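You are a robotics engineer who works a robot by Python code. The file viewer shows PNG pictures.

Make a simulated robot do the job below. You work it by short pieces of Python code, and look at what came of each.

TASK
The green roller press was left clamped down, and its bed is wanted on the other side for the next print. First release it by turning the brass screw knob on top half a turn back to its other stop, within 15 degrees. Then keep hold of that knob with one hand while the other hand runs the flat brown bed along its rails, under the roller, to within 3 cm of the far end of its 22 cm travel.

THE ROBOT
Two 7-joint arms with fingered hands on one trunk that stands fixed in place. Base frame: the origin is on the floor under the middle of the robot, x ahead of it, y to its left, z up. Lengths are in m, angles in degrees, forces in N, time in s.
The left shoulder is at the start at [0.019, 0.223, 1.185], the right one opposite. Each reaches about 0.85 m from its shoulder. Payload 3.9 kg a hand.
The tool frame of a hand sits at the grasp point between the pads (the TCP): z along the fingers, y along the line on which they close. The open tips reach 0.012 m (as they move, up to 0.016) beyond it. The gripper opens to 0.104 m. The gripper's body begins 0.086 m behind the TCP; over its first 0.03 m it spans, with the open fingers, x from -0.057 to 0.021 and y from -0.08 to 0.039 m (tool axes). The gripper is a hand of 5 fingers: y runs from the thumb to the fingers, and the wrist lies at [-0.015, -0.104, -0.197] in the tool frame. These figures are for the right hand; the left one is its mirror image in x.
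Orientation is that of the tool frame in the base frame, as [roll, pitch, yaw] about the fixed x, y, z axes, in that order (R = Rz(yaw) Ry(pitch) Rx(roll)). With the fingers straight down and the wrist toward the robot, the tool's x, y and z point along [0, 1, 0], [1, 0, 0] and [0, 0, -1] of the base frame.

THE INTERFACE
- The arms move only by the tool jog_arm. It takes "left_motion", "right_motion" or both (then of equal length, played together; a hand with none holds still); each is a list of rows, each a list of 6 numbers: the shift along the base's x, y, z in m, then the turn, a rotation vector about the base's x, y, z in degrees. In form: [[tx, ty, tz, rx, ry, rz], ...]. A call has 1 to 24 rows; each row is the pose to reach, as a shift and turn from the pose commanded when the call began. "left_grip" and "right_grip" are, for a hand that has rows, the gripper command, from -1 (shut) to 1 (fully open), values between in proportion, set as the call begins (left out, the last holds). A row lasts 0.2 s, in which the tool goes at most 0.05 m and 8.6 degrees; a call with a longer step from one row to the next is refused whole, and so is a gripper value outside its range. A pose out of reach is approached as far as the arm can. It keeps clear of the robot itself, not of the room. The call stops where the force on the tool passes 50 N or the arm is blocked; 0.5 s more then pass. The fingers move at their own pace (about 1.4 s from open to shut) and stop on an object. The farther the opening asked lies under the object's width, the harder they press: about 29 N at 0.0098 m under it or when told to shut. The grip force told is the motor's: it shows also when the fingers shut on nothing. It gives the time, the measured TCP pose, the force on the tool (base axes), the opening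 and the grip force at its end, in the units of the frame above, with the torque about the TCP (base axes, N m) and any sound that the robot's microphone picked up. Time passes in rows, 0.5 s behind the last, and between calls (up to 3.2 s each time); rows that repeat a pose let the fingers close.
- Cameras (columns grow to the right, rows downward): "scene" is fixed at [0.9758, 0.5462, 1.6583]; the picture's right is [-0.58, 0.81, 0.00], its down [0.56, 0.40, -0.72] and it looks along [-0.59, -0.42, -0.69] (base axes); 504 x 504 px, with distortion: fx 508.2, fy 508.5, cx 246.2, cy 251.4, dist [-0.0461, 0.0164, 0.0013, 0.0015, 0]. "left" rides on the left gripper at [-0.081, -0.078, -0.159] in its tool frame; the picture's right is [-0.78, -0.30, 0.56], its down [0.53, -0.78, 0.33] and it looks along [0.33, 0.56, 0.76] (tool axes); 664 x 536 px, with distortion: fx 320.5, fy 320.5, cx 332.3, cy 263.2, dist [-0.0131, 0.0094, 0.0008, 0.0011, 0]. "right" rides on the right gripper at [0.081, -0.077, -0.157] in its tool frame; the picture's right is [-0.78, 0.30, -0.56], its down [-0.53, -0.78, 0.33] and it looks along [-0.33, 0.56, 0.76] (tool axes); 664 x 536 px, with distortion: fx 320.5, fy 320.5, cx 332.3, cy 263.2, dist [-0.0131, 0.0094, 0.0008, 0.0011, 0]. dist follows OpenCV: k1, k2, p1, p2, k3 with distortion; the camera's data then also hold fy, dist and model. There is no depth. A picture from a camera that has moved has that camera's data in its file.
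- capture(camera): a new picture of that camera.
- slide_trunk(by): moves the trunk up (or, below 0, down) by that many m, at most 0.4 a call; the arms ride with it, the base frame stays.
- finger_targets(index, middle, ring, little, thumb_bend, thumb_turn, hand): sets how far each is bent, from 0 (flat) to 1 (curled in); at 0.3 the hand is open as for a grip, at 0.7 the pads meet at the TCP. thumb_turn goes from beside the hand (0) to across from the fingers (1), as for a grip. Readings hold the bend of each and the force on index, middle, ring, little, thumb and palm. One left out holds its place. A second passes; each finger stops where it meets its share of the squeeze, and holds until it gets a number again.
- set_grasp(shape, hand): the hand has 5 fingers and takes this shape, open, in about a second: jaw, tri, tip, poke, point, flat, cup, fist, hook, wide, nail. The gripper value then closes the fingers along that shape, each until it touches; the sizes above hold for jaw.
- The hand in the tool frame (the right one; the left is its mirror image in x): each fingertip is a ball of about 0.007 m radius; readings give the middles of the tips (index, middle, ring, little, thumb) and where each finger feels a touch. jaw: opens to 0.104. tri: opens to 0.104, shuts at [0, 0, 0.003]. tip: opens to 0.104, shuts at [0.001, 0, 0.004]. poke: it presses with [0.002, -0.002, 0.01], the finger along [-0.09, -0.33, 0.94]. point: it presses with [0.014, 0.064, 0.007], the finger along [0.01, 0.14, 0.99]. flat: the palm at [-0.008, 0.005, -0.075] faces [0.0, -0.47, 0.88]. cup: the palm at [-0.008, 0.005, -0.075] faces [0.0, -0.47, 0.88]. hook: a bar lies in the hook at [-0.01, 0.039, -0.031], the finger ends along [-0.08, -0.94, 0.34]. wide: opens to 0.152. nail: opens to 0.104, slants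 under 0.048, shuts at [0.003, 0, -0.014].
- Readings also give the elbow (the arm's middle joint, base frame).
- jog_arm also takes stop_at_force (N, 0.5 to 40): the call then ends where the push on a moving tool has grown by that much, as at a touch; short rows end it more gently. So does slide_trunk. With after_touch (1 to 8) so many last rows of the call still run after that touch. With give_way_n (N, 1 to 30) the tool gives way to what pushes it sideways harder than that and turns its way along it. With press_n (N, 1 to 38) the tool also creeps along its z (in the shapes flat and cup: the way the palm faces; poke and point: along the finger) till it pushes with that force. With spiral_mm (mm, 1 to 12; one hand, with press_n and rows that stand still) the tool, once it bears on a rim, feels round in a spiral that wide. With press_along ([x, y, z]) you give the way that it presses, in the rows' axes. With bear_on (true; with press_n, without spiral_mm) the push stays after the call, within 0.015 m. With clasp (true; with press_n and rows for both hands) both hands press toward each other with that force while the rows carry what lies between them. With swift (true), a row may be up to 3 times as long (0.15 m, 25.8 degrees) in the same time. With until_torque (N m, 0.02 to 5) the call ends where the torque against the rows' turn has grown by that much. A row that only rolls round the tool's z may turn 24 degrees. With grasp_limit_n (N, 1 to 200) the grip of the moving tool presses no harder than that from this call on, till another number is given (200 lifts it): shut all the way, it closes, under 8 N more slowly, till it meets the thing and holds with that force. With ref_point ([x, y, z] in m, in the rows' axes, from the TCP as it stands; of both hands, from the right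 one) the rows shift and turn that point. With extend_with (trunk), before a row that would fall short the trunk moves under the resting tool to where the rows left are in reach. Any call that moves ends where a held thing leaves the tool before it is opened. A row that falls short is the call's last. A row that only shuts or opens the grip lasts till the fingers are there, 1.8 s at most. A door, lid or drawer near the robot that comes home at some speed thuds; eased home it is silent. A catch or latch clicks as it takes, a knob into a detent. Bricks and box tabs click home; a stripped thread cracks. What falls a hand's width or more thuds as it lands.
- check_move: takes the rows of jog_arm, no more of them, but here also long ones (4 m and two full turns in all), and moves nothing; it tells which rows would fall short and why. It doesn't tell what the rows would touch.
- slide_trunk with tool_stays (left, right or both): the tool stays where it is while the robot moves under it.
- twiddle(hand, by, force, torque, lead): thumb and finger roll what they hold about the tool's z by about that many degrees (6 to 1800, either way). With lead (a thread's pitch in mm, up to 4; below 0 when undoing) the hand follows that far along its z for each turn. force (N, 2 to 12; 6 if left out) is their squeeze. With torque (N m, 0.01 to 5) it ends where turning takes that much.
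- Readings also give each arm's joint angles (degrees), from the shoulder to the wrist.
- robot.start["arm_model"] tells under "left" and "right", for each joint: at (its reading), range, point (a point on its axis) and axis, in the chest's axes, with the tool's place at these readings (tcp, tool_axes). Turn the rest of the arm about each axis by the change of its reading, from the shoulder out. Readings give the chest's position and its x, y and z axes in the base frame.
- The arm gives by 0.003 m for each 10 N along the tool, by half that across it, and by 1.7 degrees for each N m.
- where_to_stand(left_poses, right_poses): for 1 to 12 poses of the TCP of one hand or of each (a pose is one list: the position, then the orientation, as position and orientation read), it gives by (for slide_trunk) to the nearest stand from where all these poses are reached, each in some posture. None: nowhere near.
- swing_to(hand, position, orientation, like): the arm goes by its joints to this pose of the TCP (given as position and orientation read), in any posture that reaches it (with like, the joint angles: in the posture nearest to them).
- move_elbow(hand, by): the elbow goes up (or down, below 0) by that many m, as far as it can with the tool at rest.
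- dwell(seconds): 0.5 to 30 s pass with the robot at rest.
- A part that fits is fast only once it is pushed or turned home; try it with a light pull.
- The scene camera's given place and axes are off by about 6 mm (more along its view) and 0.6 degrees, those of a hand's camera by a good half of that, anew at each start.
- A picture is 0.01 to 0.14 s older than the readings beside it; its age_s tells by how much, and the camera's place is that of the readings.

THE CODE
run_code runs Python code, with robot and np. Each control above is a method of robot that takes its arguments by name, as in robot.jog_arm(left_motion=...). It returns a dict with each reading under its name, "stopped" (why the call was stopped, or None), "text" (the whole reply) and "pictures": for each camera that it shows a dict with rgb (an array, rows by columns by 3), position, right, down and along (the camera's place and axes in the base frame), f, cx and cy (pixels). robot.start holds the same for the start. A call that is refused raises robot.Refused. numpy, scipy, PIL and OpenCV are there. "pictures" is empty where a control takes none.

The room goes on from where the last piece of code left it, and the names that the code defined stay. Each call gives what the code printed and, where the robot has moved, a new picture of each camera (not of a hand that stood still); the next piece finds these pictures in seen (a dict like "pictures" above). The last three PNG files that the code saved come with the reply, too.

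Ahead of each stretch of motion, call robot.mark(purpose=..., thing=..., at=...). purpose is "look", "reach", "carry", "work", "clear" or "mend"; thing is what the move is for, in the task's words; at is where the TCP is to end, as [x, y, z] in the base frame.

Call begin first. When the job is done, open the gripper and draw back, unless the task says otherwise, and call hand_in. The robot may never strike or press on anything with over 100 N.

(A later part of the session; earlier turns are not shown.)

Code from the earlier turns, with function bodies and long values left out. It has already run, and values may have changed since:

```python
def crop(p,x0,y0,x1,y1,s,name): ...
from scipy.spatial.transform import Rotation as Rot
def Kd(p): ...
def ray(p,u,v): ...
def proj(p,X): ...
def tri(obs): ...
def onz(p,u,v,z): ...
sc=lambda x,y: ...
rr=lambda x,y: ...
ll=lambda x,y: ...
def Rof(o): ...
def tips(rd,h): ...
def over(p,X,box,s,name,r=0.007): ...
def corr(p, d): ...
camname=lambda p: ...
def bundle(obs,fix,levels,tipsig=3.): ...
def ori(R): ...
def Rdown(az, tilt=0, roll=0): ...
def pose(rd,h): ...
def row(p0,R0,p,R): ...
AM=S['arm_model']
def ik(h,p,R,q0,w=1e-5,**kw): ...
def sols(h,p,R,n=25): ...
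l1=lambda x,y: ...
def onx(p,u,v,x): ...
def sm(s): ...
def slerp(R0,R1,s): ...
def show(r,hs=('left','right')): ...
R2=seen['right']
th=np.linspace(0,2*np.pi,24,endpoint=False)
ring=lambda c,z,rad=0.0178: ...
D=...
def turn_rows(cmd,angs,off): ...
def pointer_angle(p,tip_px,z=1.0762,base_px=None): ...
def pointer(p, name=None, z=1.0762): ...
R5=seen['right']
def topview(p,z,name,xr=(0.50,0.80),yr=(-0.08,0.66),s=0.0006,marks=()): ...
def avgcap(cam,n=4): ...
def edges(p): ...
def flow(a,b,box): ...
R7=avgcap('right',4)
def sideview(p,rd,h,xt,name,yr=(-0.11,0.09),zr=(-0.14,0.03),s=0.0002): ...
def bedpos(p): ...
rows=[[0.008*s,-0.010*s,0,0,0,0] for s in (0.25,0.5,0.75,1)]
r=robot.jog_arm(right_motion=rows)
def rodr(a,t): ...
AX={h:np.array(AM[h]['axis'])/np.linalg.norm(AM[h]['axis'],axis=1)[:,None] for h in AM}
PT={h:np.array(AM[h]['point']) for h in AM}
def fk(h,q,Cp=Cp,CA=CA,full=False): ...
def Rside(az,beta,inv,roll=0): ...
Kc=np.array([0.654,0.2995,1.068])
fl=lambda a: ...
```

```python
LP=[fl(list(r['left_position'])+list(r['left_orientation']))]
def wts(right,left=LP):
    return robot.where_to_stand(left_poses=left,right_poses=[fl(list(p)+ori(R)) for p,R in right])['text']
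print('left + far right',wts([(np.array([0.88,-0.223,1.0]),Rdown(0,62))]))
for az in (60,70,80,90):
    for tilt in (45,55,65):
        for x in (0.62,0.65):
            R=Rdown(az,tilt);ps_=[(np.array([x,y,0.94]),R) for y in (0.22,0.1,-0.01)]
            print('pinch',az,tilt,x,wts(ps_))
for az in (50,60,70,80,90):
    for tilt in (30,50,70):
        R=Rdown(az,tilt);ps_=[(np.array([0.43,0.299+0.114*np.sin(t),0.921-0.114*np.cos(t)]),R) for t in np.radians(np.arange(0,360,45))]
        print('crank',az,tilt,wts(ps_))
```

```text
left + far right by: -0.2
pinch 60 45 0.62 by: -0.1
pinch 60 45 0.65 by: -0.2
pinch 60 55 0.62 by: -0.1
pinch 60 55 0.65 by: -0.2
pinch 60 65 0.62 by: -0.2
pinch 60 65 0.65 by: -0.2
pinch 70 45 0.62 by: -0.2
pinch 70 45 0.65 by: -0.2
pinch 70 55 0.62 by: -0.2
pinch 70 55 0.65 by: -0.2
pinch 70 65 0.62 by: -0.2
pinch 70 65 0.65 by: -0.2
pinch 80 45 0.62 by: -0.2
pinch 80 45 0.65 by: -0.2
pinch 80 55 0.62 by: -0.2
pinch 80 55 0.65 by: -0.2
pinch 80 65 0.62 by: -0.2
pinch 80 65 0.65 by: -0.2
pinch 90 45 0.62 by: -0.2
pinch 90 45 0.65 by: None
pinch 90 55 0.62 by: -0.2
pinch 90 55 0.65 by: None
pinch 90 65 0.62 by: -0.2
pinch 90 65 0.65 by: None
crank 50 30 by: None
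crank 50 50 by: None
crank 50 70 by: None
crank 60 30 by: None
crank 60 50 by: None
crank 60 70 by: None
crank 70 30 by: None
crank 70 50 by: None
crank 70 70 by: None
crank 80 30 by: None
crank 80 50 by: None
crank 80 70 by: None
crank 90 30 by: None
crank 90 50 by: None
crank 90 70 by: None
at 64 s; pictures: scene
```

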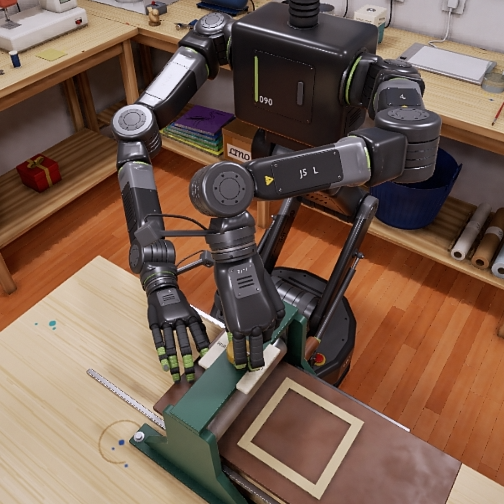

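```python
robot.mark(purpose="mend",thing="flat brown bed",at=[0.64,0.14,0.935])
r=robot.finger_targets(index=0.27,middle=0.27,ring=0.27,little=0.22,thumb_bend=0.76,thumb_turn=1.0,hand='right')
print(r['right_position'],r['right_orientation'],r['right_wrist_force'],r['right_finger forces'],r['right_bend']);print(tips(r,'right'))
if max(r['right_finger forces'])<3:
    r=robot.jog_arm(right_motion=[[0,-0.012,0,0,0,0],[0,-0.03,0.004,0,0,0],[0,-0.042,0.014,0,0,0],[0,-0.045,0.02,0,0,0]])
show(r);print(r['right_bend']);print(tips(r,'right'))
```

```text
[0.6436, 0.1807, 0.9188] [138.9, -0.1, 144.1] [-1.0, 0.8, -0.2] [0.1, 0.0, 0.0, 0.0, 0.1, 0.0] [0.29, 0.27, 0.27, 0.22, 0.86, 0.52]
[[0.666 0.222 0.955]
 [0.682 0.215 0.96 ]
 [0.694 0.203 0.962]
 [0.702 0.178 0.977]
 [0.609 0.201 0.924]]
t 66.5 stopped None
  left position [0.6548, 0.3008, 1.0715]
  left orientation [-180.0, 0.1, 145.9]
  left wrist_force [-0.4, 2.8, 0.1]
  left moment [0.05, 0.01, -0.11]
  left width 0.0237
  left gripper_force 28.6
  left finger forces [16.5, 16.0, 0.1, 0.0, 26.9, 0.0]
  left fingertips [[-0.0089, 0.0193, 0.0045], [0.0087, 0.0202, 0.0036], [0.0241, -0.0039, -0.0659], [0.0372, -0.006, -0.0712], [-0.001, -0.0222, 0.0032]]
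  left joint angles [105.8, 27.7, -100.1, 59.2, 65.2, -90.4, 85.5]
  right position [0.6426, 0.1362, 0.9382]
  right orientation [138.9, -0.1, 144.1]
  right wrist_force [0.3, -0.1, 0.0]
  right moment [0.03, -0.02, 0.02]
  right width 0.0528
  right gripper_force 0.0
  right finger forces [0.0, 0.0, 0.1, 0.0, 0.1, 0.0]
  right fingertips [[0.007, 0.063, 0.0011], [-0.0111, 0.0645, 0.0021], [-0.0275, 0.0642, -0.0009], [-0.0483, 0.0623, -0.0218], [0.0362, 0.0016, -0.0058]]
  right joint angles [78.7, 10.1, -98.4, 60.4, -122.4, -4.3, -154.4]
 > right joints allow a turn about the tool's z of: [0.0, -50.0]
[0.27, 0.27, 0.27, 0.21, 0.86, 0.55]
[[0.665 0.179 0.979]
 [0.681 0.17  0.979]
 [0.693 0.159 0.981]
 [0.701 0.134 0.995]
 [0.612 0.155 0.944]]
at 66 s; pictures: scene, right
```

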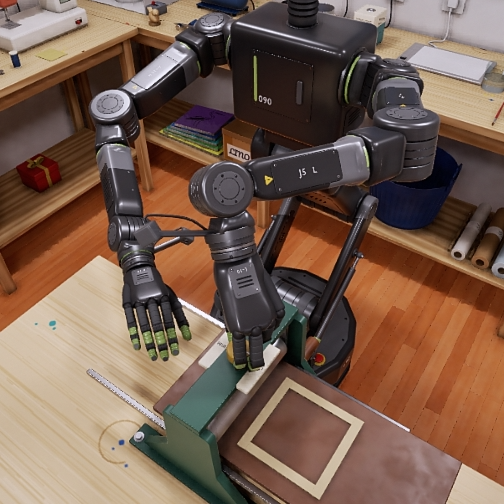

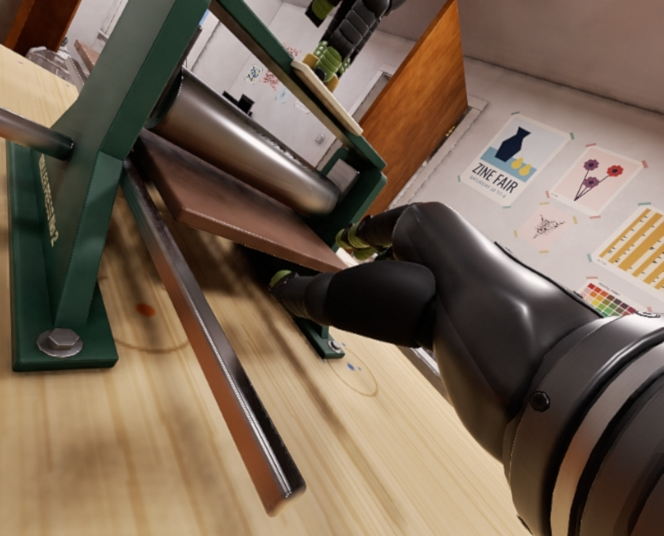

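```python
r=robot.set_grasp(shape='jaw',hand='right');print(r['right_bend'])
robot.mark(purpose="reach",thing="flat brown bed",at=[0.63,0.215,0.943])
r=robot.slide_trunk(by=-0.1,tool_stays='both',stop_at_force=18)
print(r['text'])
```

```text
[0.33, 0.3, 0.31, 0.34, 0.31, 0.96]
t: 74.1
left_position: [0.6546, 0.3009, 1.0715]
left_orientation: [-180.0, 0.1, 145.9]
left_wrist_force: [-2.8, 3.8, -0.5]
left_moment: [-0.02, -0.01, -0.06]
left_width: 0.0237
left_gripper_force: 29.2
left_shape: tri
left_bend: [0.6, 0.6, 1.0, 1.0, 0.58, 1.0]
left_finger forces: [15.4, 15.7, 0.1, 0.0, 26.9, 0.0]
left_fingertips: [[-0.0089, 0.0193, 0.0045], [0.0067, 0.0195, 0.0044], [0.0241, -0.0039, -0.0659], [0.0372, -0.006, -0.0712], [-0.001, -0.0222, 0.0032]]
left_touch: [[-0.0085, 0.016, 0.0043], [0.0063, 0.0166, 0.0042], -, -, [-0.0015, -0.0178, 0.003]]
left_joint angles: [121.1, 28.3, -97.1, 60.0, 68.1, -99.7, 80.3]
left_elbow: [0.3237, 0.3605, 1.1904]
right_position: [0.642, 0.1363, 0.9389]
right_orientation: [138.9, -0.1, 144.1]
right_wrist_force: [-0.8, -0.5, -0.4]
right_moment: [0.02, -0.01, 0.01]
right_width: 0.1021
right_gripper_force: 0.1
right_shape: jaw
right_bend: [0.31, 0.3, 0.3, 0.3, 0.3, 0.97]
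right_finger forces: [0.1, 0.0, 0.0, 0.0, 0.0, 0.0]
right_fingertips: [[0.0058, 0.0579, 0.0032], [-0.0109, 0.0592, 0.0043], [-0.0277, 0.0591, -0.0005], [-0.0426, 0.0566, -0.0196], [-0.0007, -0.059, 0.0016]]
right_joint angles: [88.4, 16.5, -85.9, 77.5, -128.7, 12.9, -149.5]
right_elbow: [0.3642, -0.2967, 1.0275]
trunk travel left (down, up): [-0.196, 0.195]
chest position: [0.0117, 0.001, 1.0817]
chest axes: [[0.9908, -0.0001, -0.1355], [-0.0001, 1.0, -0.0016], [0.1355, 0.0016, 0.9908]]
at 74 s; pictures: scene, right
```

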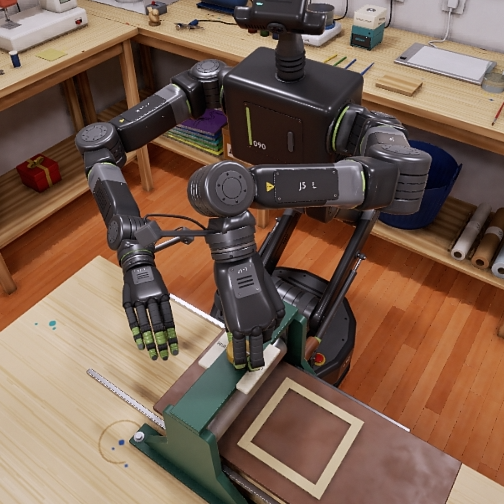

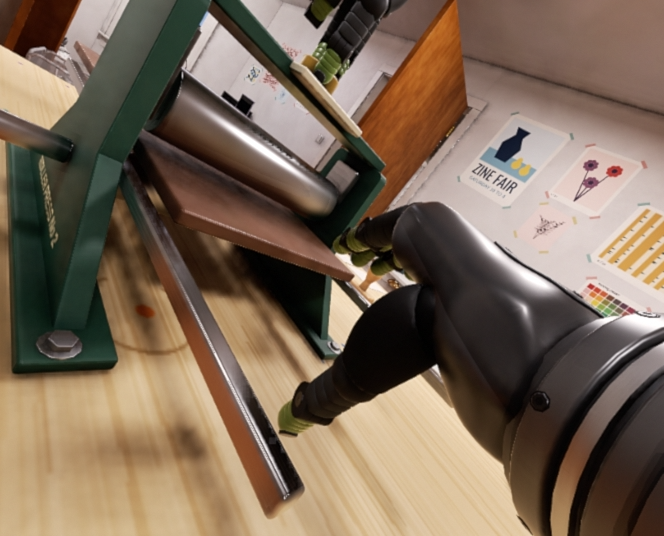

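```python
def Rp(az,tilt,roll):
    h=np.array([np.cos(np.radians(az)),np.sin(np.radians(az)),0])
    return Rot.from_rotvec(h*np.radians(roll)).as_matrix()@Rdown(az,tilt)
Cp2=np.array([0.034,0.001,0.982]);CA2=Rot.from_euler('y',-13,degrees=True).as_matrix()
ql,e=ik('left',*pose(r,'left'),np.array(r['left_joint angles']),Cp=Cp2,CA=CA2);print('left',np.round(ql),e,fk('left',ql,Cp2,CA2,True)[2][3])
qr,e=ik('right',*pose(r,'right'),np.array(r['right_joint angles']),Cp=Cp2,CA=CA2);print('right',np.round(qr),e,fk('right',qr,Cp2,CA2,True)[2][3])
pR,RR=pose(r,'right')
for az,tilt,roll,x in [(86,66,10,0.628),(80,66,14,0.63),(78,64,14,0.635)]:
    R=Rp(az,tilt,roll);c=np.array([x,0.218,0.943])
    print(az,tilt,roll,'cam',c+R@[.081,-.077,-.157],'wrist',c+R@[-.015,-.104,-.197],'flange',c+R@[-.015,-.06,-.135])
    q=qr.copy()
    way=[(pR+(c+[0,-.06,0]-pR)*s,slerp(RR,R,s)) for s in (.25,.5,.75,1)]+[(c,R)]+[(c+[0,-d,0],R) for d in (.08,.16,.24)]
    for p,Q in way:
        q,e=ik('right',p,Q,q,Cp=Cp2,CA=CA2);print('   ',np.round(q),round(e,4),fk('right',q,Cp2,CA2,True)[2][[3,5]].ravel())
    for seed in ([95,10,-100,45,60,45,10],[95,10,-100,45,100,-45,10],[95,10,-100,45,80,45,-10]):
        q,e=ik('right',c,R,np.array(seed,float),Cp=Cp2,CA=CA2);print('  alt',np.round(q),round(e,4),fk('right',q,Cp2,CA2,True)[2][3])
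```

```text
left [ 110.   25. -100.   53.   73. -104.   74.] 9.40930507720463e-07 [0.331 0.344 1.154]
right [  79.   18.  -88.   84. -126.   19. -142.] 1.0792875824733716e-06 [ 0.39  -0.308  1.001]
86 66 10 cam [0.535 0.049 0.951] wrist [ 0.625 -0.005  0.926] flange [0.632 0.07  0.94 ]
    [  82.   19.  -96.   81.  -90.    3. -171.] 0.0025 [ 0.388 -0.311  1.015  0.549 -0.055  0.998]
    [  92.   14. -119.   74. -110.  -25. -133.] 0.0 [ 0.386 -0.284  1.067  0.576 -0.066  0.975]
    [  89.   10. -122.   66. -116.  -39. -125.] 0.0 [ 0.393 -0.267  1.049  0.6   -0.069  0.951]
    [  84.    6. -122.   55. -119.  -53. -118.] 0.0 [ 0.399 -0.242  1.023  0.625 -0.065  0.925]
    [  82.   -3. -122.   45. -118.  -51. -116.] 0.0 [ 0.398 -0.188  1.01   0.625 -0.005  0.925]
    [  85.    9. -123.   57. -120.  -54. -118.] 0.0 [ 0.397 -0.258  1.026  0.625 -0.085  0.925]
    [  87.   19. -126.   63. -122.  -59. -117.] 0.0 [ 0.385 -0.314  1.036  0.625 -0.165  0.925]
    [  89.   27. -129.   64. -126.  -66. -114.] 0.0 [ 0.368 -0.358  1.04   0.625 -0.245  0.925]
  alt [  81.   -3. -119.   45.   58.   50.   65.] 0.0 [ 0.399 -0.191  1.006]
  alt [ 53.  -7. -42.  45. 132. -47. -74.] 0.0 [ 0.374 -0.168  0.874]
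  alt [  84.   -4. -127.   45.   67.   53.   63.] 0.0 [ 0.397 -0.183  1.018]
80 66 14 cam [0.521 0.06  0.956] wrist [ 0.602 -0.003  0.925] flange [0.619 0.07  0.939]
    [  83.   19.  -97.   81. -120.    2. -139.] 0.0 [ 0.388 -0.311  1.02   0.548 -0.054  0.998]
    [  84.   17. -104.   77. -122.  -13. -131.] 0.0 [ 0.389 -0.304  1.025  0.566 -0.062  0.975]
    [  82.   15. -107.   71. -124.  -26. -125.] 0.0 [ 0.393 -0.292  1.014  0.584 -0.065  0.95 ]
    [  79.   12. -108.   63. -126.  -38. -120.] 0.0 [ 0.397 -0.274  0.997  0.602 -0.063  0.925]
    [  78.    3. -107.   55. -125.  -36. -120.] 0.0 [ 0.401 -0.22   0.99   0.602 -0.003  0.925]
    [  80.   15. -108.   65. -127.  -39. -120.] 0.0 [ 0.394 -0.291  0.999  0.602 -0.083  0.925]
    [  82.   25. -112.   71. -130.  -45. -116.] 0.0 [ 0.376 -0.347  1.009  0.602 -0.163  0.925]
    [  84.   34. -116.   72. -134.  -52. -112.] 0.0 [ 0.354 -0.391  1.016  0.602 -0.243  0.925]
  alt [  82.    1. -115.   55.   66.   40.   56.] 0.0 [ 0.4   -0.213  1.009]
  alt [ 49.  -5. -43.  55. 125. -36. -64.] 0.0 [ 0.367 -0.18   0.852]
  alt [  85.   -0. -123.   55.   74.   44.   54.] 0.0 [ 0.399 -0.204  1.025]
78 64 14 cam [0.522 0.063 0.962] wrist [ 0.601 -0.002  0.932] flange [0.62  0.07  0.944]
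    [  83.   19.  -97.   81. -120.    3. -140.] 0.0 [ 0.388 -0.31   1.02   0.548 -0.053  1.   ]
    [  85.   17. -105.   77. -121.  -12. -131.] 0.0 [ 0.389 -0.302  1.029  0.565 -0.061  0.979]
    [  83.   15. -108.   71. -123.  -24. -125.] 0.0 [ 0.393 -0.291  1.02   0.583 -0.064  0.956]
    [  80.   12. -109.   64. -125.  -36. -120.] 0.0 [ 0.397 -0.275  1.004  0.601 -0.063  0.932]
    [  79.    3. -108.   56. -124.  -34. -120.] 0.0 [ 0.401 -0.221  0.997  0.601 -0.003  0.932]
    [  81.   15. -109.   66. -126.  -37. -120.] 0.0 [ 0.394 -0.291  1.007  0.601 -0.083  0.932]
    [  83.   25. -113.   71. -129.  -42. -116.] 0.0 [ 0.376 -0.347  1.017  0.601 -0.163  0.932]
    [  86.   34. -117.   72. -133.  -50. -112.] 0.0 [ 0.353 -0.391  1.024  0.601 -0.243  0.932]
  alt [  83.    1. -116.   56.   66.   38.   56.] 0.0 [ 0.4   -0.214  1.016]
  alt [ 50.  -4. -45.  56. 123. -34. -61.] 0.0 [ 0.37  -0.185  0.858]
  alt [  86.   -0. -123.   56.   75.   41.   54.] 0.0 [ 0.398 -0.205  1.031]
at 74 s; pictures: none, as the robot has not moved
```

```python
Cp=np.array(r['chest position']);CA=np.array(r['chest axes']).T
for az,tilt,roll,x in [(80,61,12,0.63),(78,61,12,0.628),(75,61,14,0.632)]:
    R=Rp(az,tilt,roll);c=np.array([x,0.216,0.943])
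    print(az,tilt,roll,'cam',c+R@[.081,-.077,-.157],'wrist',c+R@[-.015,-.104,-.197],'flange',c+R@[-.015,-.06,-.135])
    way=[(pR+(c+[0,-.05,0]-pR)*s,slerp(RR,R,s)) for s in (.25,.5,.75,1)]+[(c,R),(c+[0,0.01,-0.008],R)]+[(c+[0,-d,0],R) for d in (.08,.16,.25)]
    print(robot.check_move(right_motion=[fl(row(pR,RR,p,Q)) for p,Q in way])['text'].split('\n')[0])
    q=np.array(r['right_joint angles'])
    for p,Q in way:
        q,e=ik('right',p,Q,q,Cp=Cp,CA=CA);pp=fk('right',q,Cp,CA,True)[2]
        u=pp[5]-pp[4];v=pp[6]-pp[5];ax=np.cross(u,v);ax/=np.linalg.norm(ax)
        print('   ',np.round(q),round(e,4),pp[3],'housing low',round(pp[5][2]-0.05*abs(ax[2])-0.034*np.sqrt(1-ax[2]**2),3))
```

```text
80 61 12 cam [0.523 0.057 0.968] wrist [ 0.607 -0.006  0.944] flange [0.622 0.068 0.953]
every row is in reach
    [  96.   15. -101.   72. -126.   -5. -139.] 0.0 [ 0.372 -0.29   1.063] housing low 0.945
    [  98.   12. -108.   66. -129.  -20. -129.] 0.0 [ 0.375 -0.276  1.07 ] housing low 0.925
    [  96.    9. -112.   58. -131.  -33. -122.] 0.0 [ 0.377 -0.256  1.061] housing low 0.905
    [  93.    4. -113.   46. -133.  -46. -115.] 0.0 [ 0.378 -0.229  1.043] housing low 0.884
    [  92.   -5. -113.   36. -133.  -46. -113.] 0.0 [ 0.373 -0.178  1.034] housing low 0.884
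    [  90.   -8. -114.   32. -134.  -47. -112.] 0.0 [ 0.37  -0.162  1.026] housing low 0.876
    [  94.    9. -114.   50. -134.  -47. -116.] 0.0 [ 0.377 -0.255  1.047] housing low 0.884
    [  96.   19. -116.   57. -135.  -52. -115.] 0.0 [ 0.366 -0.313  1.057] housing low 0.884
    [  97.   28. -119.   57. -138.  -60. -112.] 0.0 [ 0.349 -0.362  1.064] housing low 0.884
78 61 12 cam [0.516 0.061 0.968] wrist [ 0.597 -0.005  0.944] flange [0.614 0.068 0.953]
every row is in reach
    [  95.   15.  -99.   73. -125.   -4. -141.] 0.0 [ 0.372 -0.292  1.058] housing low 0.946
    [  97.   13. -107.   67. -127.  -18. -132.] 0.0 [ 0.374 -0.279  1.065] housing low 0.926
    [  96.   10. -110.   60. -130.  -30. -125.] 0.0 [ 0.377 -0.263  1.058] housing low 0.905
    [  93.    6. -111.   51. -132.  -42. -119.] 0.0 [ 0.377 -0.24   1.043] housing low 0.884
    [  92.   -3. -111.   42. -132.  -41. -117.] 0.0 [ 0.375 -0.191  1.036] housing low 0.884
    [  91.   -5. -112.   38. -132.  -42. -117.] 0.0 [ 0.372 -0.177  1.029] housing low 0.876
    [  94.   10. -112.   55. -132.  -43. -119.] 0.0 [ 0.375 -0.265  1.047] housing low 0.884
    [  96.   21. -114.   60. -134.  -48. -118.] 0.0 [ 0.364 -0.323  1.057] housing low 0.884
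    [  97.   30. -117.   61. -138.  -57. -114.] 0.0 [ 0.344 -0.372  1.065] housing low 0.884
75 61 14 cam [0.513 0.067 0.971] wrist [ 0.589 -0.003  0.944] flange [0.611 0.069 0.952]
every row is in reach
    [  94.   16.  -97.   73. -125.   -2. -143.] 0.0 [ 0.371 -0.293  1.051] housing low 0.947
    [  95.   14. -104.   68. -126.  -15. -134.] 0.0 [ 0.374 -0.282  1.059] housing low 0.926
    [  95.   11. -107.   62. -128.  -27. -127.] 0.0 [ 0.376 -0.267  1.053] housing low 0.906
    [  92.    7. -109.   54. -130.  -38. -122.] 0.0 [ 0.376 -0.247  1.04 ] housing low 0.884
    [  91.   -1. -109.   45. -129.  -37. -120.] 0.0 [ 0.376 -0.199  1.033] housing low 0.884
    [  90.   -3. -109.   42. -130.  -38. -120.] 0.0 [ 0.373 -0.185  1.027] housing low 0.876
    [  93.   12. -110.   57. -130.  -39. -121.] 0.0 [ 0.374 -0.272  1.043] housing low 0.884
    [  95.   22. -112.   63. -132.  -44. -119.] 0.0 [ 0.361 -0.33   1.054] housing low 0.884
    [  97.   31. -116.   64. -136.  -52. -115.] 0.0 [ 0.341 -0.378  1.064] housing low 0.883
at 74 s; pictures: scene
```

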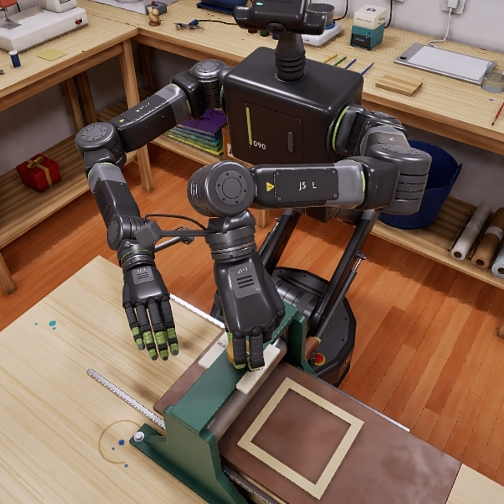

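```python
RQ=Rp(79,60,12);cQ=np.array([0.630,0.218,0.9447])
pR,RR=pose(r,'right')
mid=cQ+[0,-0.05,0.001]
way=[(pR+(mid-pR)*s,slerp(RR,RQ,s)) for s in (0.06,0.22,0.43,0.64,0.83,0.96)]+[(cQ+[0,-0.04,0],RQ)]
for p,Q in way: print(p,'cam',p+Q@[.081,-.077,-.157],'flange',p+Q@[-.015,-.06,-.135])
robot.mark(purpose="reach",thing="flat brown bed",at=fl(cQ))
r=robot.jog_arm(right_motion=[fl(row(pR,RR,p,Q)) for p,Q in way],right_grip=-0.3)
print(r['stopped'],r['right_position'],r['right_orientation'],ori(RQ),r['right_wrist_force'],r['right_elbow']);print(tips(r,'right'))
if r['stopped'] is None and np.linalg.norm(r['right_wrist_force'])<3:
    d=cQ-np.array(r['right_position'])
    r=robot.jog_arm(right_motion=[fl(d*[1,s,1])+[0,0,0] for s in (0.3,0.6,0.85,1)],stop_at_force=6)
show(r);print(r['right_elbow']);print(tips(r,'right'))
```

```text
[0.641 0.138 0.939] cam [0.483 0.05  1.006] flange [0.578 0.018 0.999]
[0.639 0.143 0.94 ] cam [0.488 0.041 1.002] flange [0.584 0.016 0.993]
[0.637 0.15  0.942] cam [0.496 0.031 0.997] flange [0.593 0.014 0.984]
[0.634 0.157 0.943] cam [0.504 0.022 0.989] flange [0.603 0.015 0.975]
[0.632 0.163 0.945] cam [0.513 0.016 0.982] flange [0.612 0.017 0.966]
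[0.63  0.167 0.945] cam [0.519 0.012 0.976] flange [0.618 0.019 0.96 ]
[0.63  0.178 0.945] cam [0.521 0.021 0.973] flange [0.62  0.03  0.957]
None [0.6282, 0.1781, 0.9445] [120.0, -12.2, 169.3] [np.float64(120.00000000000001), np.float64(-11.999999999999991), np.float64(169.00000000000003)] [0.7, 0.4, -0.5] [0.3759, -0.2241, 1.0546]
[[0.63  0.195 0.965]
 [0.645 0.191 0.961]
 [0.661 0.185 0.962]
 [0.676 0.173 0.965]
 [0.621 0.168 0.922]]
t 78.3 stopped None
  left position [0.6546, 0.3009, 1.0715]
  left orientation [-180.0, 0.1, 145.9]
  left wrist_force [-3.0, 2.9, -0.5]
  left moment [0.0, -0.02, -0.04]
  left width 0.0237
  left gripper_force 28.8
  left finger forces [15.4, 15.8, 0.0, 0.1, 27.0, 0.0]
  left fingertips [[-0.0089, 0.0193, 0.0045], [0.0067, 0.0195, 0.0044], [0.0241, -0.0039, -0.0659], [0.0372, -0.006, -0.0712], [-0.001, -0.0222, 0.0032]]
  left joint angles [121.8, 28.2, -96.9, 59.9, 68.2, -100.2, 80.1]
  right position [0.633, 0.2182, 0.9455]
  right orientation [120.0, -12.2, 169.3]
  right wrist_force [-0.8, 1.0, -0.1]
  right moment [0.01, 0.01, 0.05]
  right width 0.0351
  right gripper_force 0.1
  right finger forces [0.1, 0.0, 0.0, 0.0, 0.1, 0.0]
  right fingertips [[0.0058, 0.0254, 0.0044], [-0.0106, 0.0247, 0.0041], [-0.0262, 0.0264, -0.0005], [-0.0423, 0.0279, -0.0119], [0.0003, -0.0254, 0.0022]]
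  right joint angles [94.0, -4.1, -115.2, 39.1, -130.5, -44.1, -113.9]
 > right joints allow a turn about the tool's z of: [30.0, -10.0]
[0.3747, -0.1814, 1.0409]
[[0.635 0.235 0.966]
 [0.65  0.231 0.962]
 [0.665 0.225 0.963]
 [0.681 0.213 0.966]
 [0.626 0.209 0.923]]
at 78 s; pictures: scene, right
```

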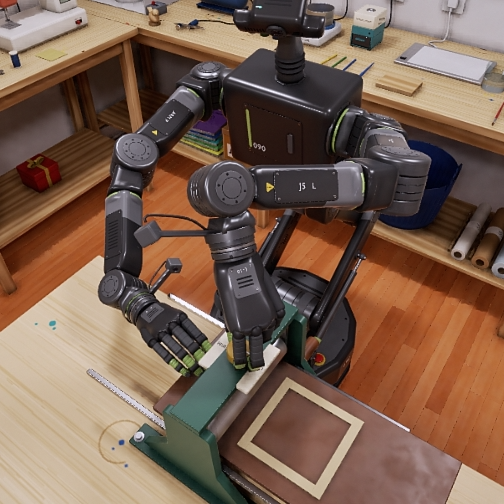

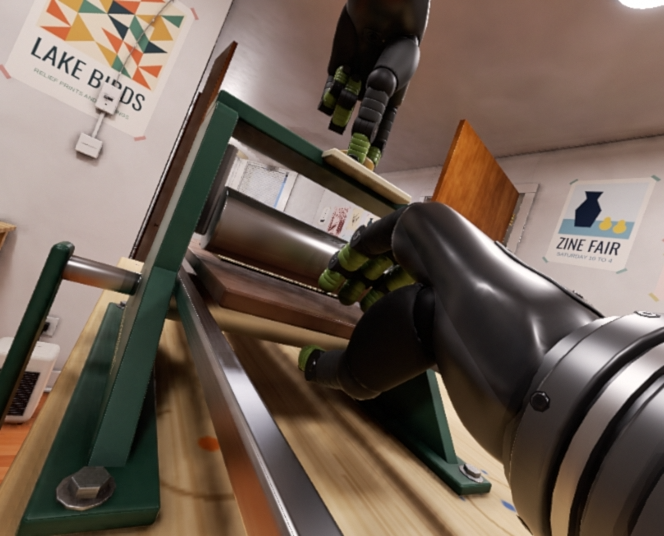

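```python
r=robot.jog_arm(right_motion=[[0,0.001,-0.0005,0,0,0]]*4,right_grip=-1)
show(r,['right']);print(r['right_bend'],r.get('right_touch'));print(tips(r,'right'))
pR,RR=pose(r,'right');print([None if t is None else np.round(pR+RR@np.array(t),4) for t in r['right_touch']])
```

```text
t 79.5 stopped None
  right position [0.6317, 0.2183, 0.9457]
  right orientation [119.7, -12.0, 169.3]
  right wrist_force [-0.1, -0.1, 3.5]
  right moment [0.02, -0.1, 0.02]
  right width 0.0127
  right gripper_force 20.7
  right finger forces [1.6, 0.7, 0.0, 1.9, 0.9, 0.0]
  right fingertips [[0.0064, 0.0111, 0.0057], [-0.011, 0.0162, 0.0047], [-0.0278, 0.018, 0.0003], [-0.0428, 0.0116, -0.0125], [-0.0003, -0.017, 0.0038]]
  right joint angles [93.9, -4.5, -115.3, 38.4, -130.5, -44.5, -113.7]
 > right joints allow a turn about the tool's z of: [150.0, -10.0]
[0.66, 0.63, 0.62, 0.67, 0.63, 1.0] [[0.0052, 0.0069, 0.0071], [-0.0143, 0.0121, 0.0099], None, [-0.0441, 0.0069, -0.0089], [0.0021, -0.0166, -0.0132]]
[[0.629 0.229 0.954]
 [0.647 0.228 0.955]
 [0.663 0.222 0.955]
 [0.675 0.205 0.953]
 [0.628 0.214 0.929]]
[array([0.629, 0.229, 0.949]), array([0.649, 0.23 , 0.948]), None, array([0.675, 0.206, 0.947]), array([0.624, 0.2  , 0.938])]
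at 80 s; pictures: scene, right
```

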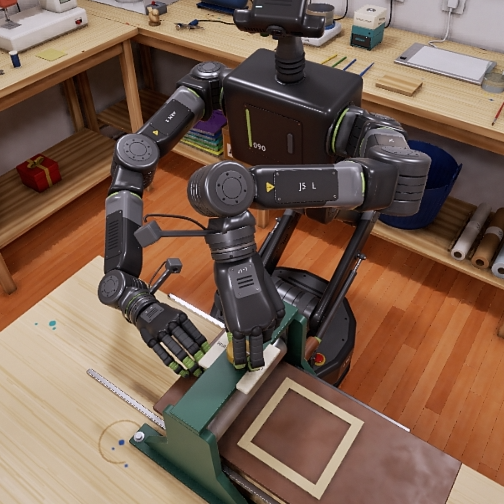

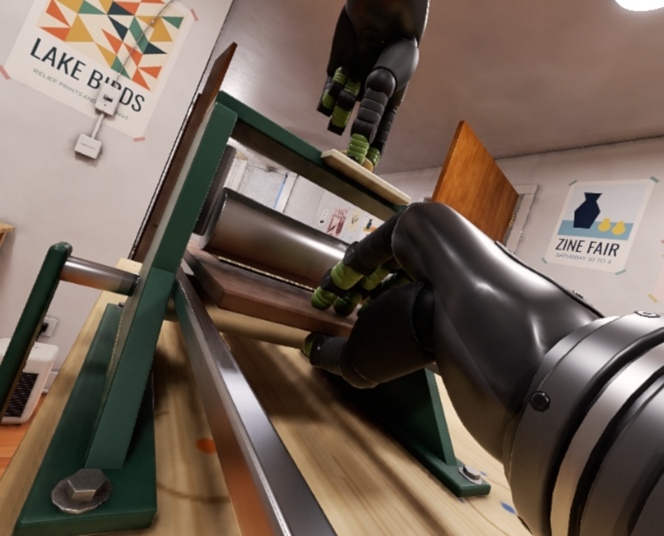

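```python
def rep(r):
    pR,RR=pose(r,'right')
    print('t',r['t'],r['stopped'],'pos',r['right_position'],r['right_orientation'],'F',r['right_wrist_force'],'M',r['right_moment'],'grip',r['right_gripper_force'],r['right_finger forces'],r['right_bend'])
    print(' tips',tips(r,'right')[[0,1,2,4]].ravel());print(' touch',[None if t is None else np.round(pR+RR@np.array(t),4).tolist() for t in r.get('right_touch',[])])
    print(' left',r['left_position'],r['left_orientation'],r['left_wrist_force'],r['left_moment'],r['left_finger forces'])
    for l in r['text'].split('\n'):
        if 'heard' in l: print(l)
robot.mark(purpose="work",thing="flat brown bed",at=[0.63,-0.002,0.945])
rows=[[0,0,0,0,0,0]]*2+[[0.3*d,-d,0,0,0,0] for d in (0.003,0.006,0.009,0.012)]
r=robot.jog_arm(right_motion=rows)
rep(r);print('bed',bedpos(robot.capture(camera='scene')['pictures']['scene']))
```

```text
t 81.1 None pos [0.6307, 0.2188, 0.9455] [118.2, -11.1, 170.4] F [0.3, 18.6, 2.6] M [0.78, -0.66, 0.14] grip 28.8 [18.2, 9.8, 3.6, 5.8, 32.0, 0.0] [0.68, 0.63, 0.64, 0.67, 0.64, 1.0]
 tips [0.633 0.226 0.952 0.645 0.227 0.954 0.662 0.221 0.954 0.629 0.214 0.933]
 touch [[0.6334, 0.2271, 0.9483], [0.6486, 0.2313, 0.9489], [0.663, 0.2251, 0.9481], [0.6771, 0.2099, 0.9478], [0.6284, 0.2029, 0.9385]]
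 left [0.6546, 0.3011, 1.0724] [-179.9, 0.3, 145.8] [-2.5, 1.0, 0.4] [0.03, 0.02, -0.09] [15.3, 14.6, 0.0, 0.0, 27.9, 0.0]
bed 0.00014861643363134336
at 81 s; pictures: scene
```

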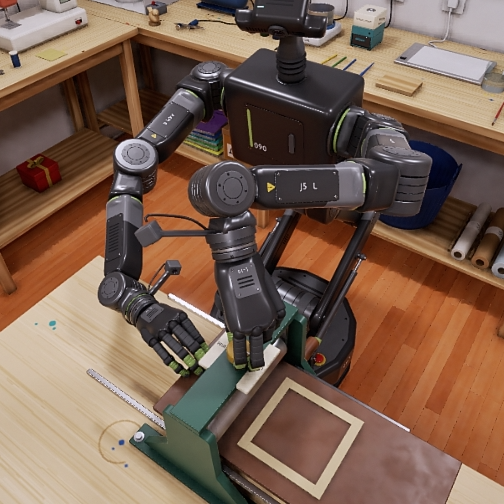

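```python
rows=[[0.3*d,-d,0,0,0,0] for d in (0.0025,0.005,0.0075,0.010)]
r=robot.jog_arm(right_motion=rows)
rep(r);print('bed',bedpos(robot.capture(camera='scene')['pictures']['scene']))
```

```text
t 82.2 None pos [0.6302, 0.2136, 0.9438] [118.1, -11.1, 170.7] F [-2.7, 27.3, 2.1] M [0.75, -0.74, 0.18] grip 29.2 [15.9, 9.8, 4.5, 6.1, 32.2, 0.0] [0.68, 0.63, 0.63, 0.66, 0.64, 1.0]
 tips [0.632 0.222 0.951 0.645 0.222 0.954 0.66  0.217 0.953 0.629 0.209 0.933]
 touch [[0.632, 0.2225, 0.9472], [0.6494, 0.227, 0.9471], [0.6636, 0.2206, 0.9474], [0.6757, 0.2032, 0.947], [0.6278, 0.1983, 0.9378]]
 left [0.6544, 0.3012, 1.0724] [-179.9, 0.3, 145.7] [-1.6, -1.3, -0.4] [-0.02, -0.01, -0.11] [15.8, 13.9, 0.0, 0.0, 27.8, 0.0]
bed 0.0034068669983434163
at 82 s; pictures: scene, right
```

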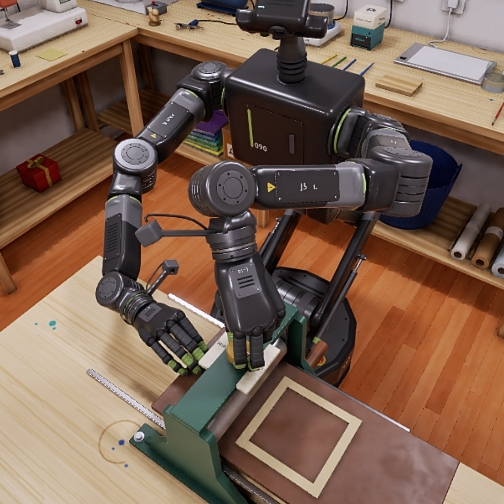

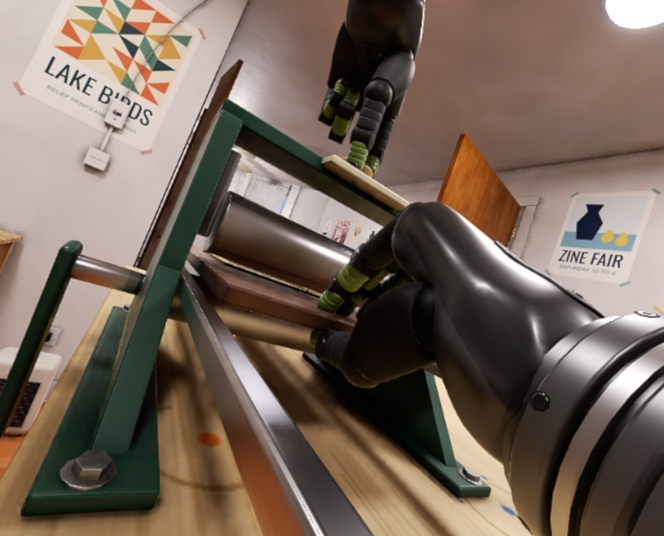

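```python
rows=[[-0.001*min(1,i/2),-0.002*i,-0.003*min(1,i/2),0,0,0] for i in range(1,7)]
r=robot.jog_arm(right_motion=rows)
rep(r);b=bedpos(robot.capture(camera='scene')['pictures']['scene']);print('bed',b,'thumb depth',tips(r,'right')[4][1]-(0.1995-b),'hand-bed',r['right_position'][1]+b)
```

```text
t 83.8 None pos [0.6296, 0.2027, 0.9432] [118.1, -11.1, 171.1] F [0.4, 33.2, 5.0] M [0.64, -0.74, 0.27] grip 28.8 [16.3, 10.2, 4.7, 5.9, 30.3, 0.0] [0.66, 0.62, 0.62, 0.65, 0.65, 1.0]
 tips [0.632 0.212 0.952 0.645 0.213 0.954 0.662 0.207 0.953 0.629 0.199 0.933]
 touch [[0.6323, 0.2117, 0.9482], [0.6479, 0.2174, 0.9474], [0.6631, 0.2106, 0.9486], [0.6744, 0.1936, 0.9477], [0.6271, 0.1918, 0.9381]]
 left [0.6555, 0.3007, 1.0718] [-180.0, 0.3, 145.5] [0.6, -2.1, -0.1] [0.0, 0.0, -0.19] [14.9, 10.9, 0.0, 0.0, 27.3, 0.1]
bed 0.011090434023819151 thumb depth 0.010306044607368892 hand-bed 0.21379043402381914
at 84 s; pictures: scene, right
```

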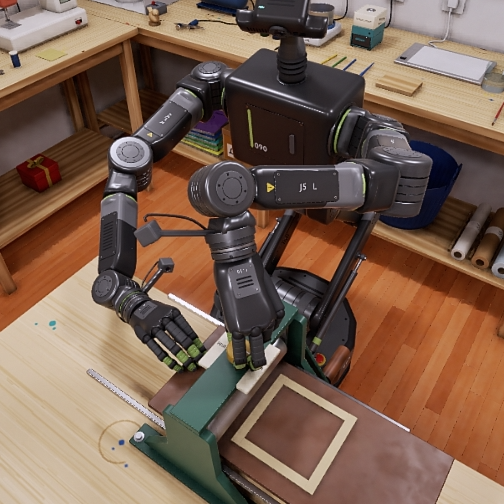

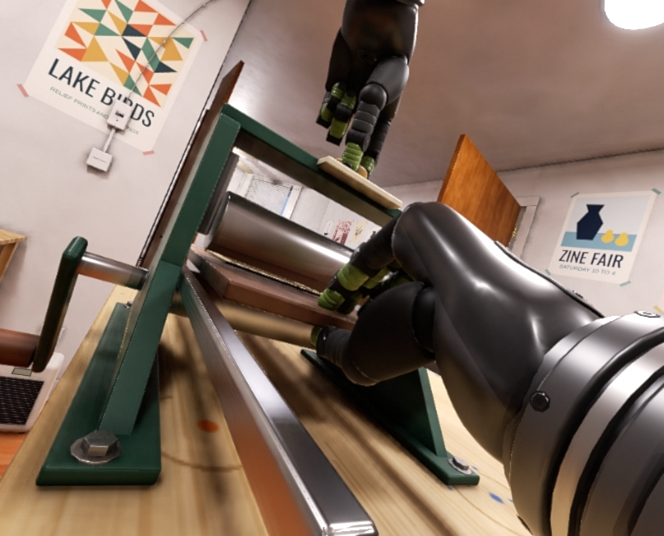

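```python
rows=[[0,0.002*min(1,i/2),-0.003*min(i,4),0,0,0] for i in range(1,8)]
r=robot.jog_arm(right_motion=rows,press_n=20,press_along=[0,0,-1],bear_on=True)
rep(r);b=bedpos(robot.capture(camera='scene')['pictures']['scene']);print('bed',b,'thumb depth',tips(r,'right')[4][1]-(0.1995-b),'hand-bed',r['right_position'][1]+b)
pR,RR=pose(r,'right');print('wrist',pR+RR@[-.015,-.104,-.197])
```

```text
t 85.4 None pos [0.629, 0.2017, 0.9405] [117.5, -10.8, 171.3] F [-3.6, 25.7, 19.6] M [0.57, -0.84, 0.3] grip 29.0 [21.5, 14.2, 5.2, 6.3, 26.2, 0.1] [0.63, 0.59, 0.6, 0.64, 0.67, 1.0]
 tips [0.631 0.214 0.951 0.645 0.213 0.954 0.66  0.207 0.953 0.628 0.198 0.933]
 touch [[0.6318, 0.2122, 0.9483], [0.6478, 0.217, 0.9479], [0.6616, 0.2098, 0.9477], [0.6734, 0.1925, 0.9482], [0.6269, 0.1935, 0.939]]
 left [0.655, 0.3008, 1.0718] [179.9, 0.4, 145.5] [2.7, -1.2, -0.3] [0.06, -0.03, -0.15] [16.1, 13.0, 0.0, 0.0, 26.7, 0.1]
bed 0.011226929953248588 thumb depth 0.010070702473186643 hand-bed 0.21292692995324858
wrist [ 0.61  -0.021  0.936]
at 85 s; pictures: scene
```

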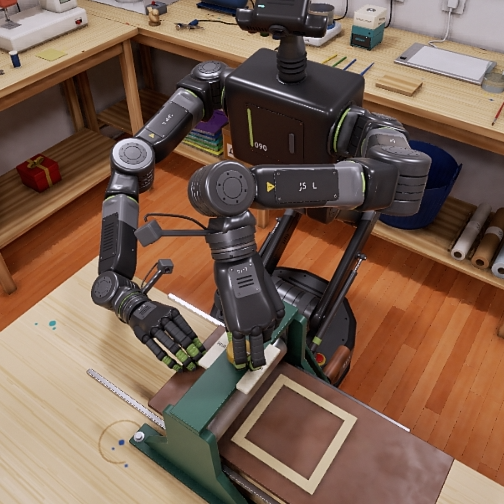

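```python
# crank angle from the scene picture
S9=seen['scene'];ps=corr(S9,D['scene'])
Q=np.array([[0.401,0.299+0.114*np.sin(t),0.921-0.114*np.cos(t)] for t in np.radians([0,10,20,30,40,50,60])])
over(ps,Q,(290,310,380,400),8,'a.png',r=0.001)
rows=[[-0.004*s,0.013*s,-0.006*s,0,0,0] for s in (0.25,0.5,0.75,1,1)]
r=robot.jog_arm(right_motion=rows,press_n=30,press_along=[0,0,-1],bear_on=True)
rep(r)
r=robot.finger_targets(thumb_bend=0.82,hand='right')
rep(r);pR,RR=pose(r,'right');print('wrist',pR+RR@[-.015,-.104,-.197])
```

```text
t 86.7 None pos [0.6298, 0.2017, 0.9397] [117.0, -10.5, 170.7] F [-7.0, 3.6, 31.0] M [0.68, -0.96, 0.17] grip 28.8 [25.3, 18.7, 6.5, 5.8, 23.5, 0.1] [0.63, 0.6, 0.6, 0.64, 0.67, 1.0]
 tips [0.632 0.213 0.951 0.646 0.213 0.953 0.661 0.207 0.952 0.63  0.2   0.933]
 touch [[0.6334, 0.2121, 0.9476], [0.648, 0.2183, 0.948], [0.6631, 0.209, 0.9474], [0.6737, 0.1923, 0.9468], [0.629, 0.1947, 0.9376]]
 left [0.6545, 0.2986, 1.0726] [179.5, 0.4, 145.9] [4.8, 3.7, -0.3] [0.11, -0.05, -0.14] [17.4, 14.9, 0.1, 0.0, 24.7, 0.0]
t 87.7 None pos [0.6299, 0.2017, 0.9402] [117.4, -10.8, 170.7] F [-6.8, 2.4, 32.4] M [0.45, -0.76, 0.2] grip 29.5 [22.2, 14.4, 4.1, 5.9, 12.6, 0.1] [0.63, 0.6, 0.6, 0.64, 0.69, 1.0]
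 tips [0.632 0.214 0.951 0.646 0.213 0.954 0.661 0.206 0.952 0.629 0.2   0.932]
 touch [[0.6329, 0.2124, 0.9479], [0.649, 0.2177, 0.9471], [0.6628, 0.2088, 0.9472], [0.6752, 0.1927, 0.9472], [0.6282, 0.1931, 0.9374]]
 left [0.6546, 0.2987, 1.0727] [179.7, 0.4, 145.9] [4.6, 0.1, -0.8] [0.1, -0.05, -0.1] [17.0, 14.5, 0.1, 0.0, 25.2, 0.0]
wrist [ 0.608 -0.02   0.936]
at 88 s; pictures: scene, right, a.png
```

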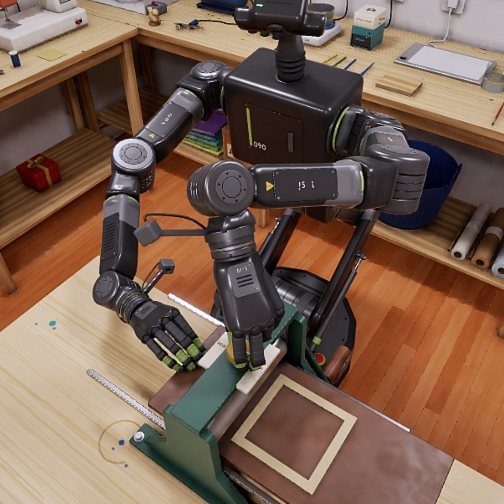

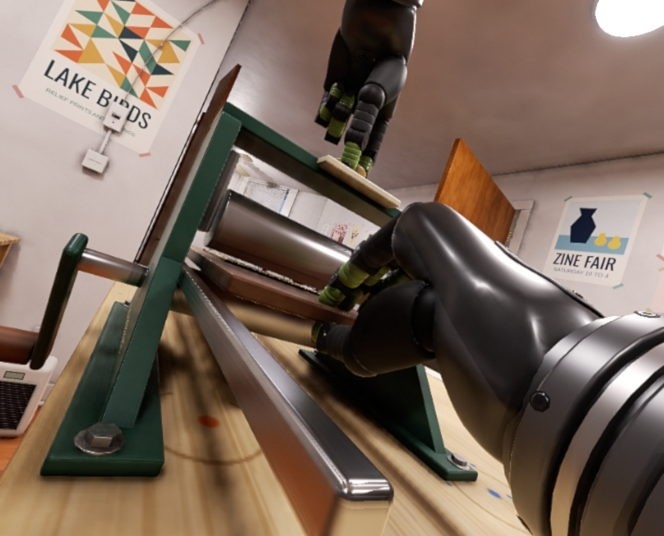

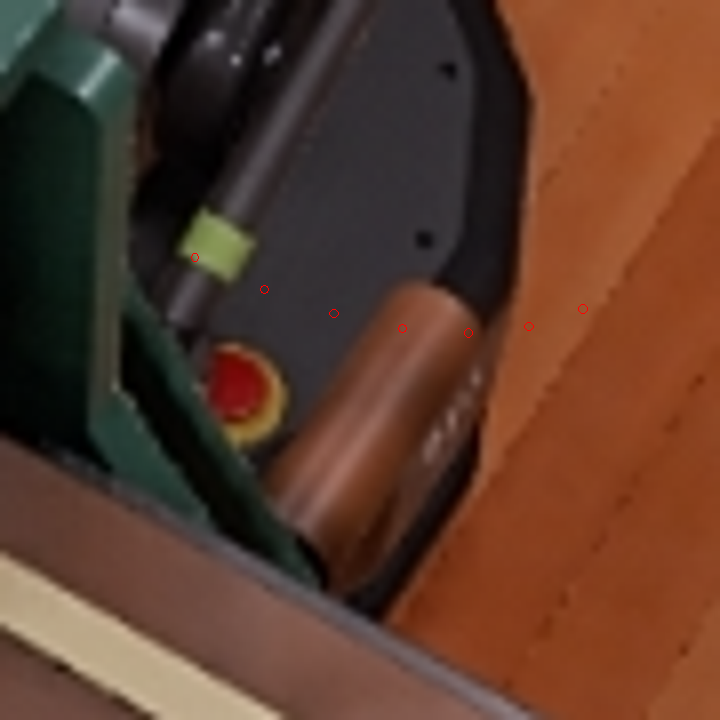

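```python
rows=[[-0.002,0,0,0,0,0]]*5
r=robot.jog_arm(right_motion=rows,right_grip=-1)
rep(r)
```

```text
t 88.8 None pos [0.6287, 0.2002, 0.9392] [117.4, -10.8, 170.2] F [-5.0, 1.6, 27.4] M [0.6, -0.77, 0.08] grip 28.9 [23.0, 13.4, 4.6, 10.4, 23.5, 0.0] [0.62, 0.57, 0.58, 0.62, 0.74, 1.0]
 tips [0.622 0.213 0.953 0.645 0.212 0.955 0.662 0.205 0.954 0.628 0.199 0.934]
 touch [[0.6211, 0.2137, 0.9489], [0.6492, 0.218, 0.9496], [0.6624, 0.2074, 0.9489], [0.6733, 0.1912, 0.9488], [0.6282, 0.1954, 0.939]]
 left [0.6547, 0.2986, 1.0727] [179.7, 0.3, 145.9] [3.3, 1.6, 0.3] [0.09, -0.04, -0.06] [16.4, 14.8, 0.0, 0.0, 25.8, 0.0]
at 89 s; pictures: scene, right
```

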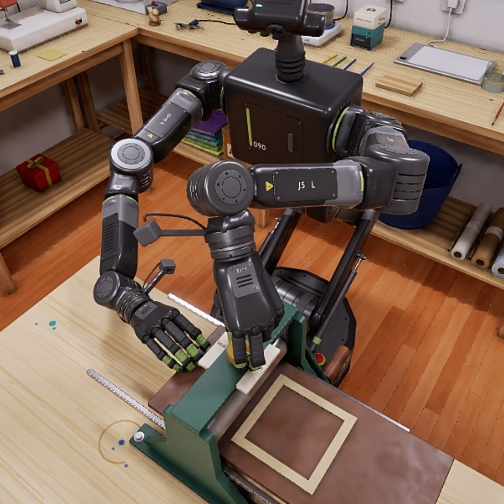

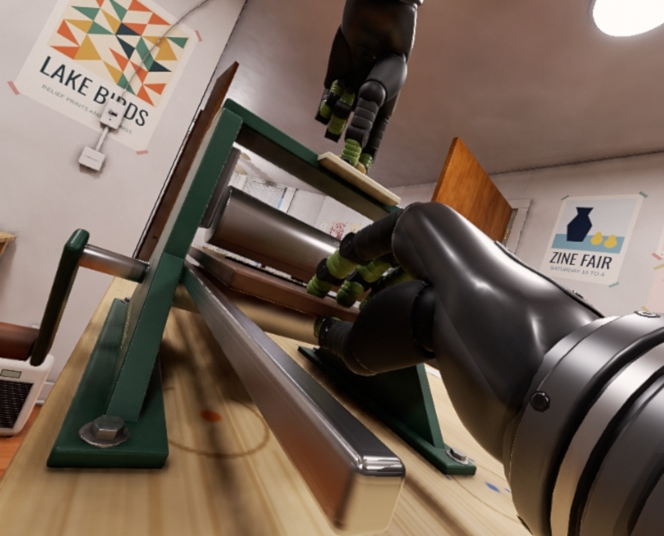

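```python
ax=-np.array([np.sin(np.radians(79)),-np.cos(np.radians(79)),0])   # turn that lifts the wrist
test=Rot.from_rotvec(ax*np.radians(6)).as_matrix()@RQ@np.array([-.015,-.104,-.197]);print(RQ@np.array([-.015,-.104,-.197]),test)
rows=[[-0.002*s,0,0.002*s]+fl(ax*6*s) for s in (0.25,0.5,0.75,1,1)]
r=robot.jog_arm(right_motion=rows,press_n=23,press_along=[0,0,-1],bear_on=True)
rep(r);b=bedpos(robot.capture(camera='scene')['pictures']['scene']);print('bed',b,'thumb depth',tips(r,'right')[4][1]-(0.1995-b),'hand-bed',r['right_position'][1]+b)
```

```text
[-0.026 -0.222  0.005] [-0.026 -0.22   0.028]
t 90.0 None pos [0.629, 0.2004, 0.9395] [122.6, -10.9, 168.8] F [-3.7, 0.4, 22.8] M [1.15, -0.98, 0.06] grip 29.2 [24.0, 18.7, 7.4, 7.3, 33.3, 0.0] [0.62, 0.57, 0.58, 0.62, 0.67, 1.0]
 tips [0.623 0.214 0.952 0.647 0.214 0.955 0.662 0.207 0.954 0.629 0.198 0.933]
 touch [[0.6227, 0.2153, 0.9489], [0.6497, 0.2188, 0.9488], [0.6648, 0.211, 0.9481], [0.6751, 0.1944, 0.9474], [0.6275, 0.1896, 0.937]]
 left [0.6548, 0.2986, 1.0727] [179.7, 0.3, 145.9] [2.1, 1.8, -0.3] [0.09, -0.03, -0.07] [16.3, 14.9, 0.1, 0.0, 25.7, 0.1]
bed 0.01123108991019428 thumb depth 0.010118168503311376 hand-bed 0.21163108991019428
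at 90 s; pictures: scene, right
```

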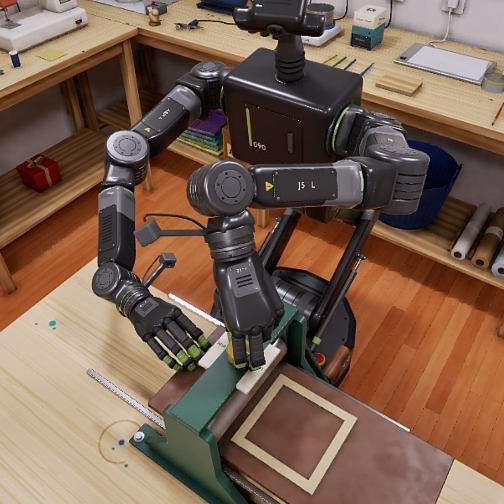

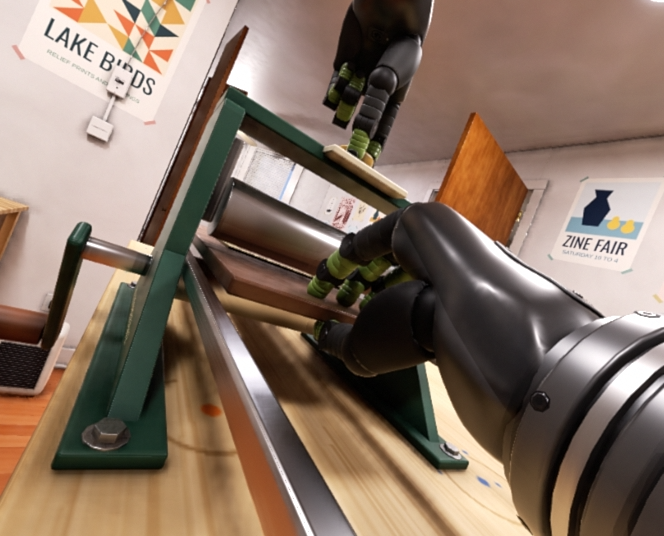

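```python
def stat(r):
    rep(r);b=bedpos(robot.capture(camera='scene')['pictures']['scene']);print('bed',round(b,4),'crank',round(np.degrees(b/0.0183)),'thumb depth',round(tips(r,'right')[4][1]-(0.1995-b),4),'hand-bed',round(r['right_position'][1]+b,4))
rows=[[0.003*min(1,d/0.02),-d,0,0,0,0] for d in (0.005,0.010,0.015,0.019,0.022,0.024,0.026,0.028,0.030,0.032)]
r=robot.jog_arm(right_motion=rows,press_n=21,press_along=[0,0,-1],bear_on=True)
stat(r)
```

```text
t 92.5 stopped in row 10 (right hand): the held thing left the tool; the commanded pose is now the measured one pos [0.6332, 0.1717, 0.9381] [123.9, -11.8, 168.8] F [-0.2, 0.2, -0.7] M [-0.02, 0.0, 0.0] grip 9.8 [0.0, 0.0, 0.0, 0.0, 0.1, 0.1] [0.69, 0.63, 0.61, 0.67, 0.8, 1.0]
 tips [0.629 0.18  0.946 0.649 0.181 0.947 0.664 0.176 0.949 0.638 0.173 0.951]
 touch []
 left [0.6556, 0.2993, 1.0725] [179.7, 0.1, 146.2] [-1.2, -1.7, -0.9] [0.01, 0.0, 0.01] [13.6, 12.4, 0.0, 0.0, 27.5, 0.0]
bed 0.0112 crank 35 thumb depth -0.0151 hand-bed 0.1829
at 93 s; pictures: scene, right
```

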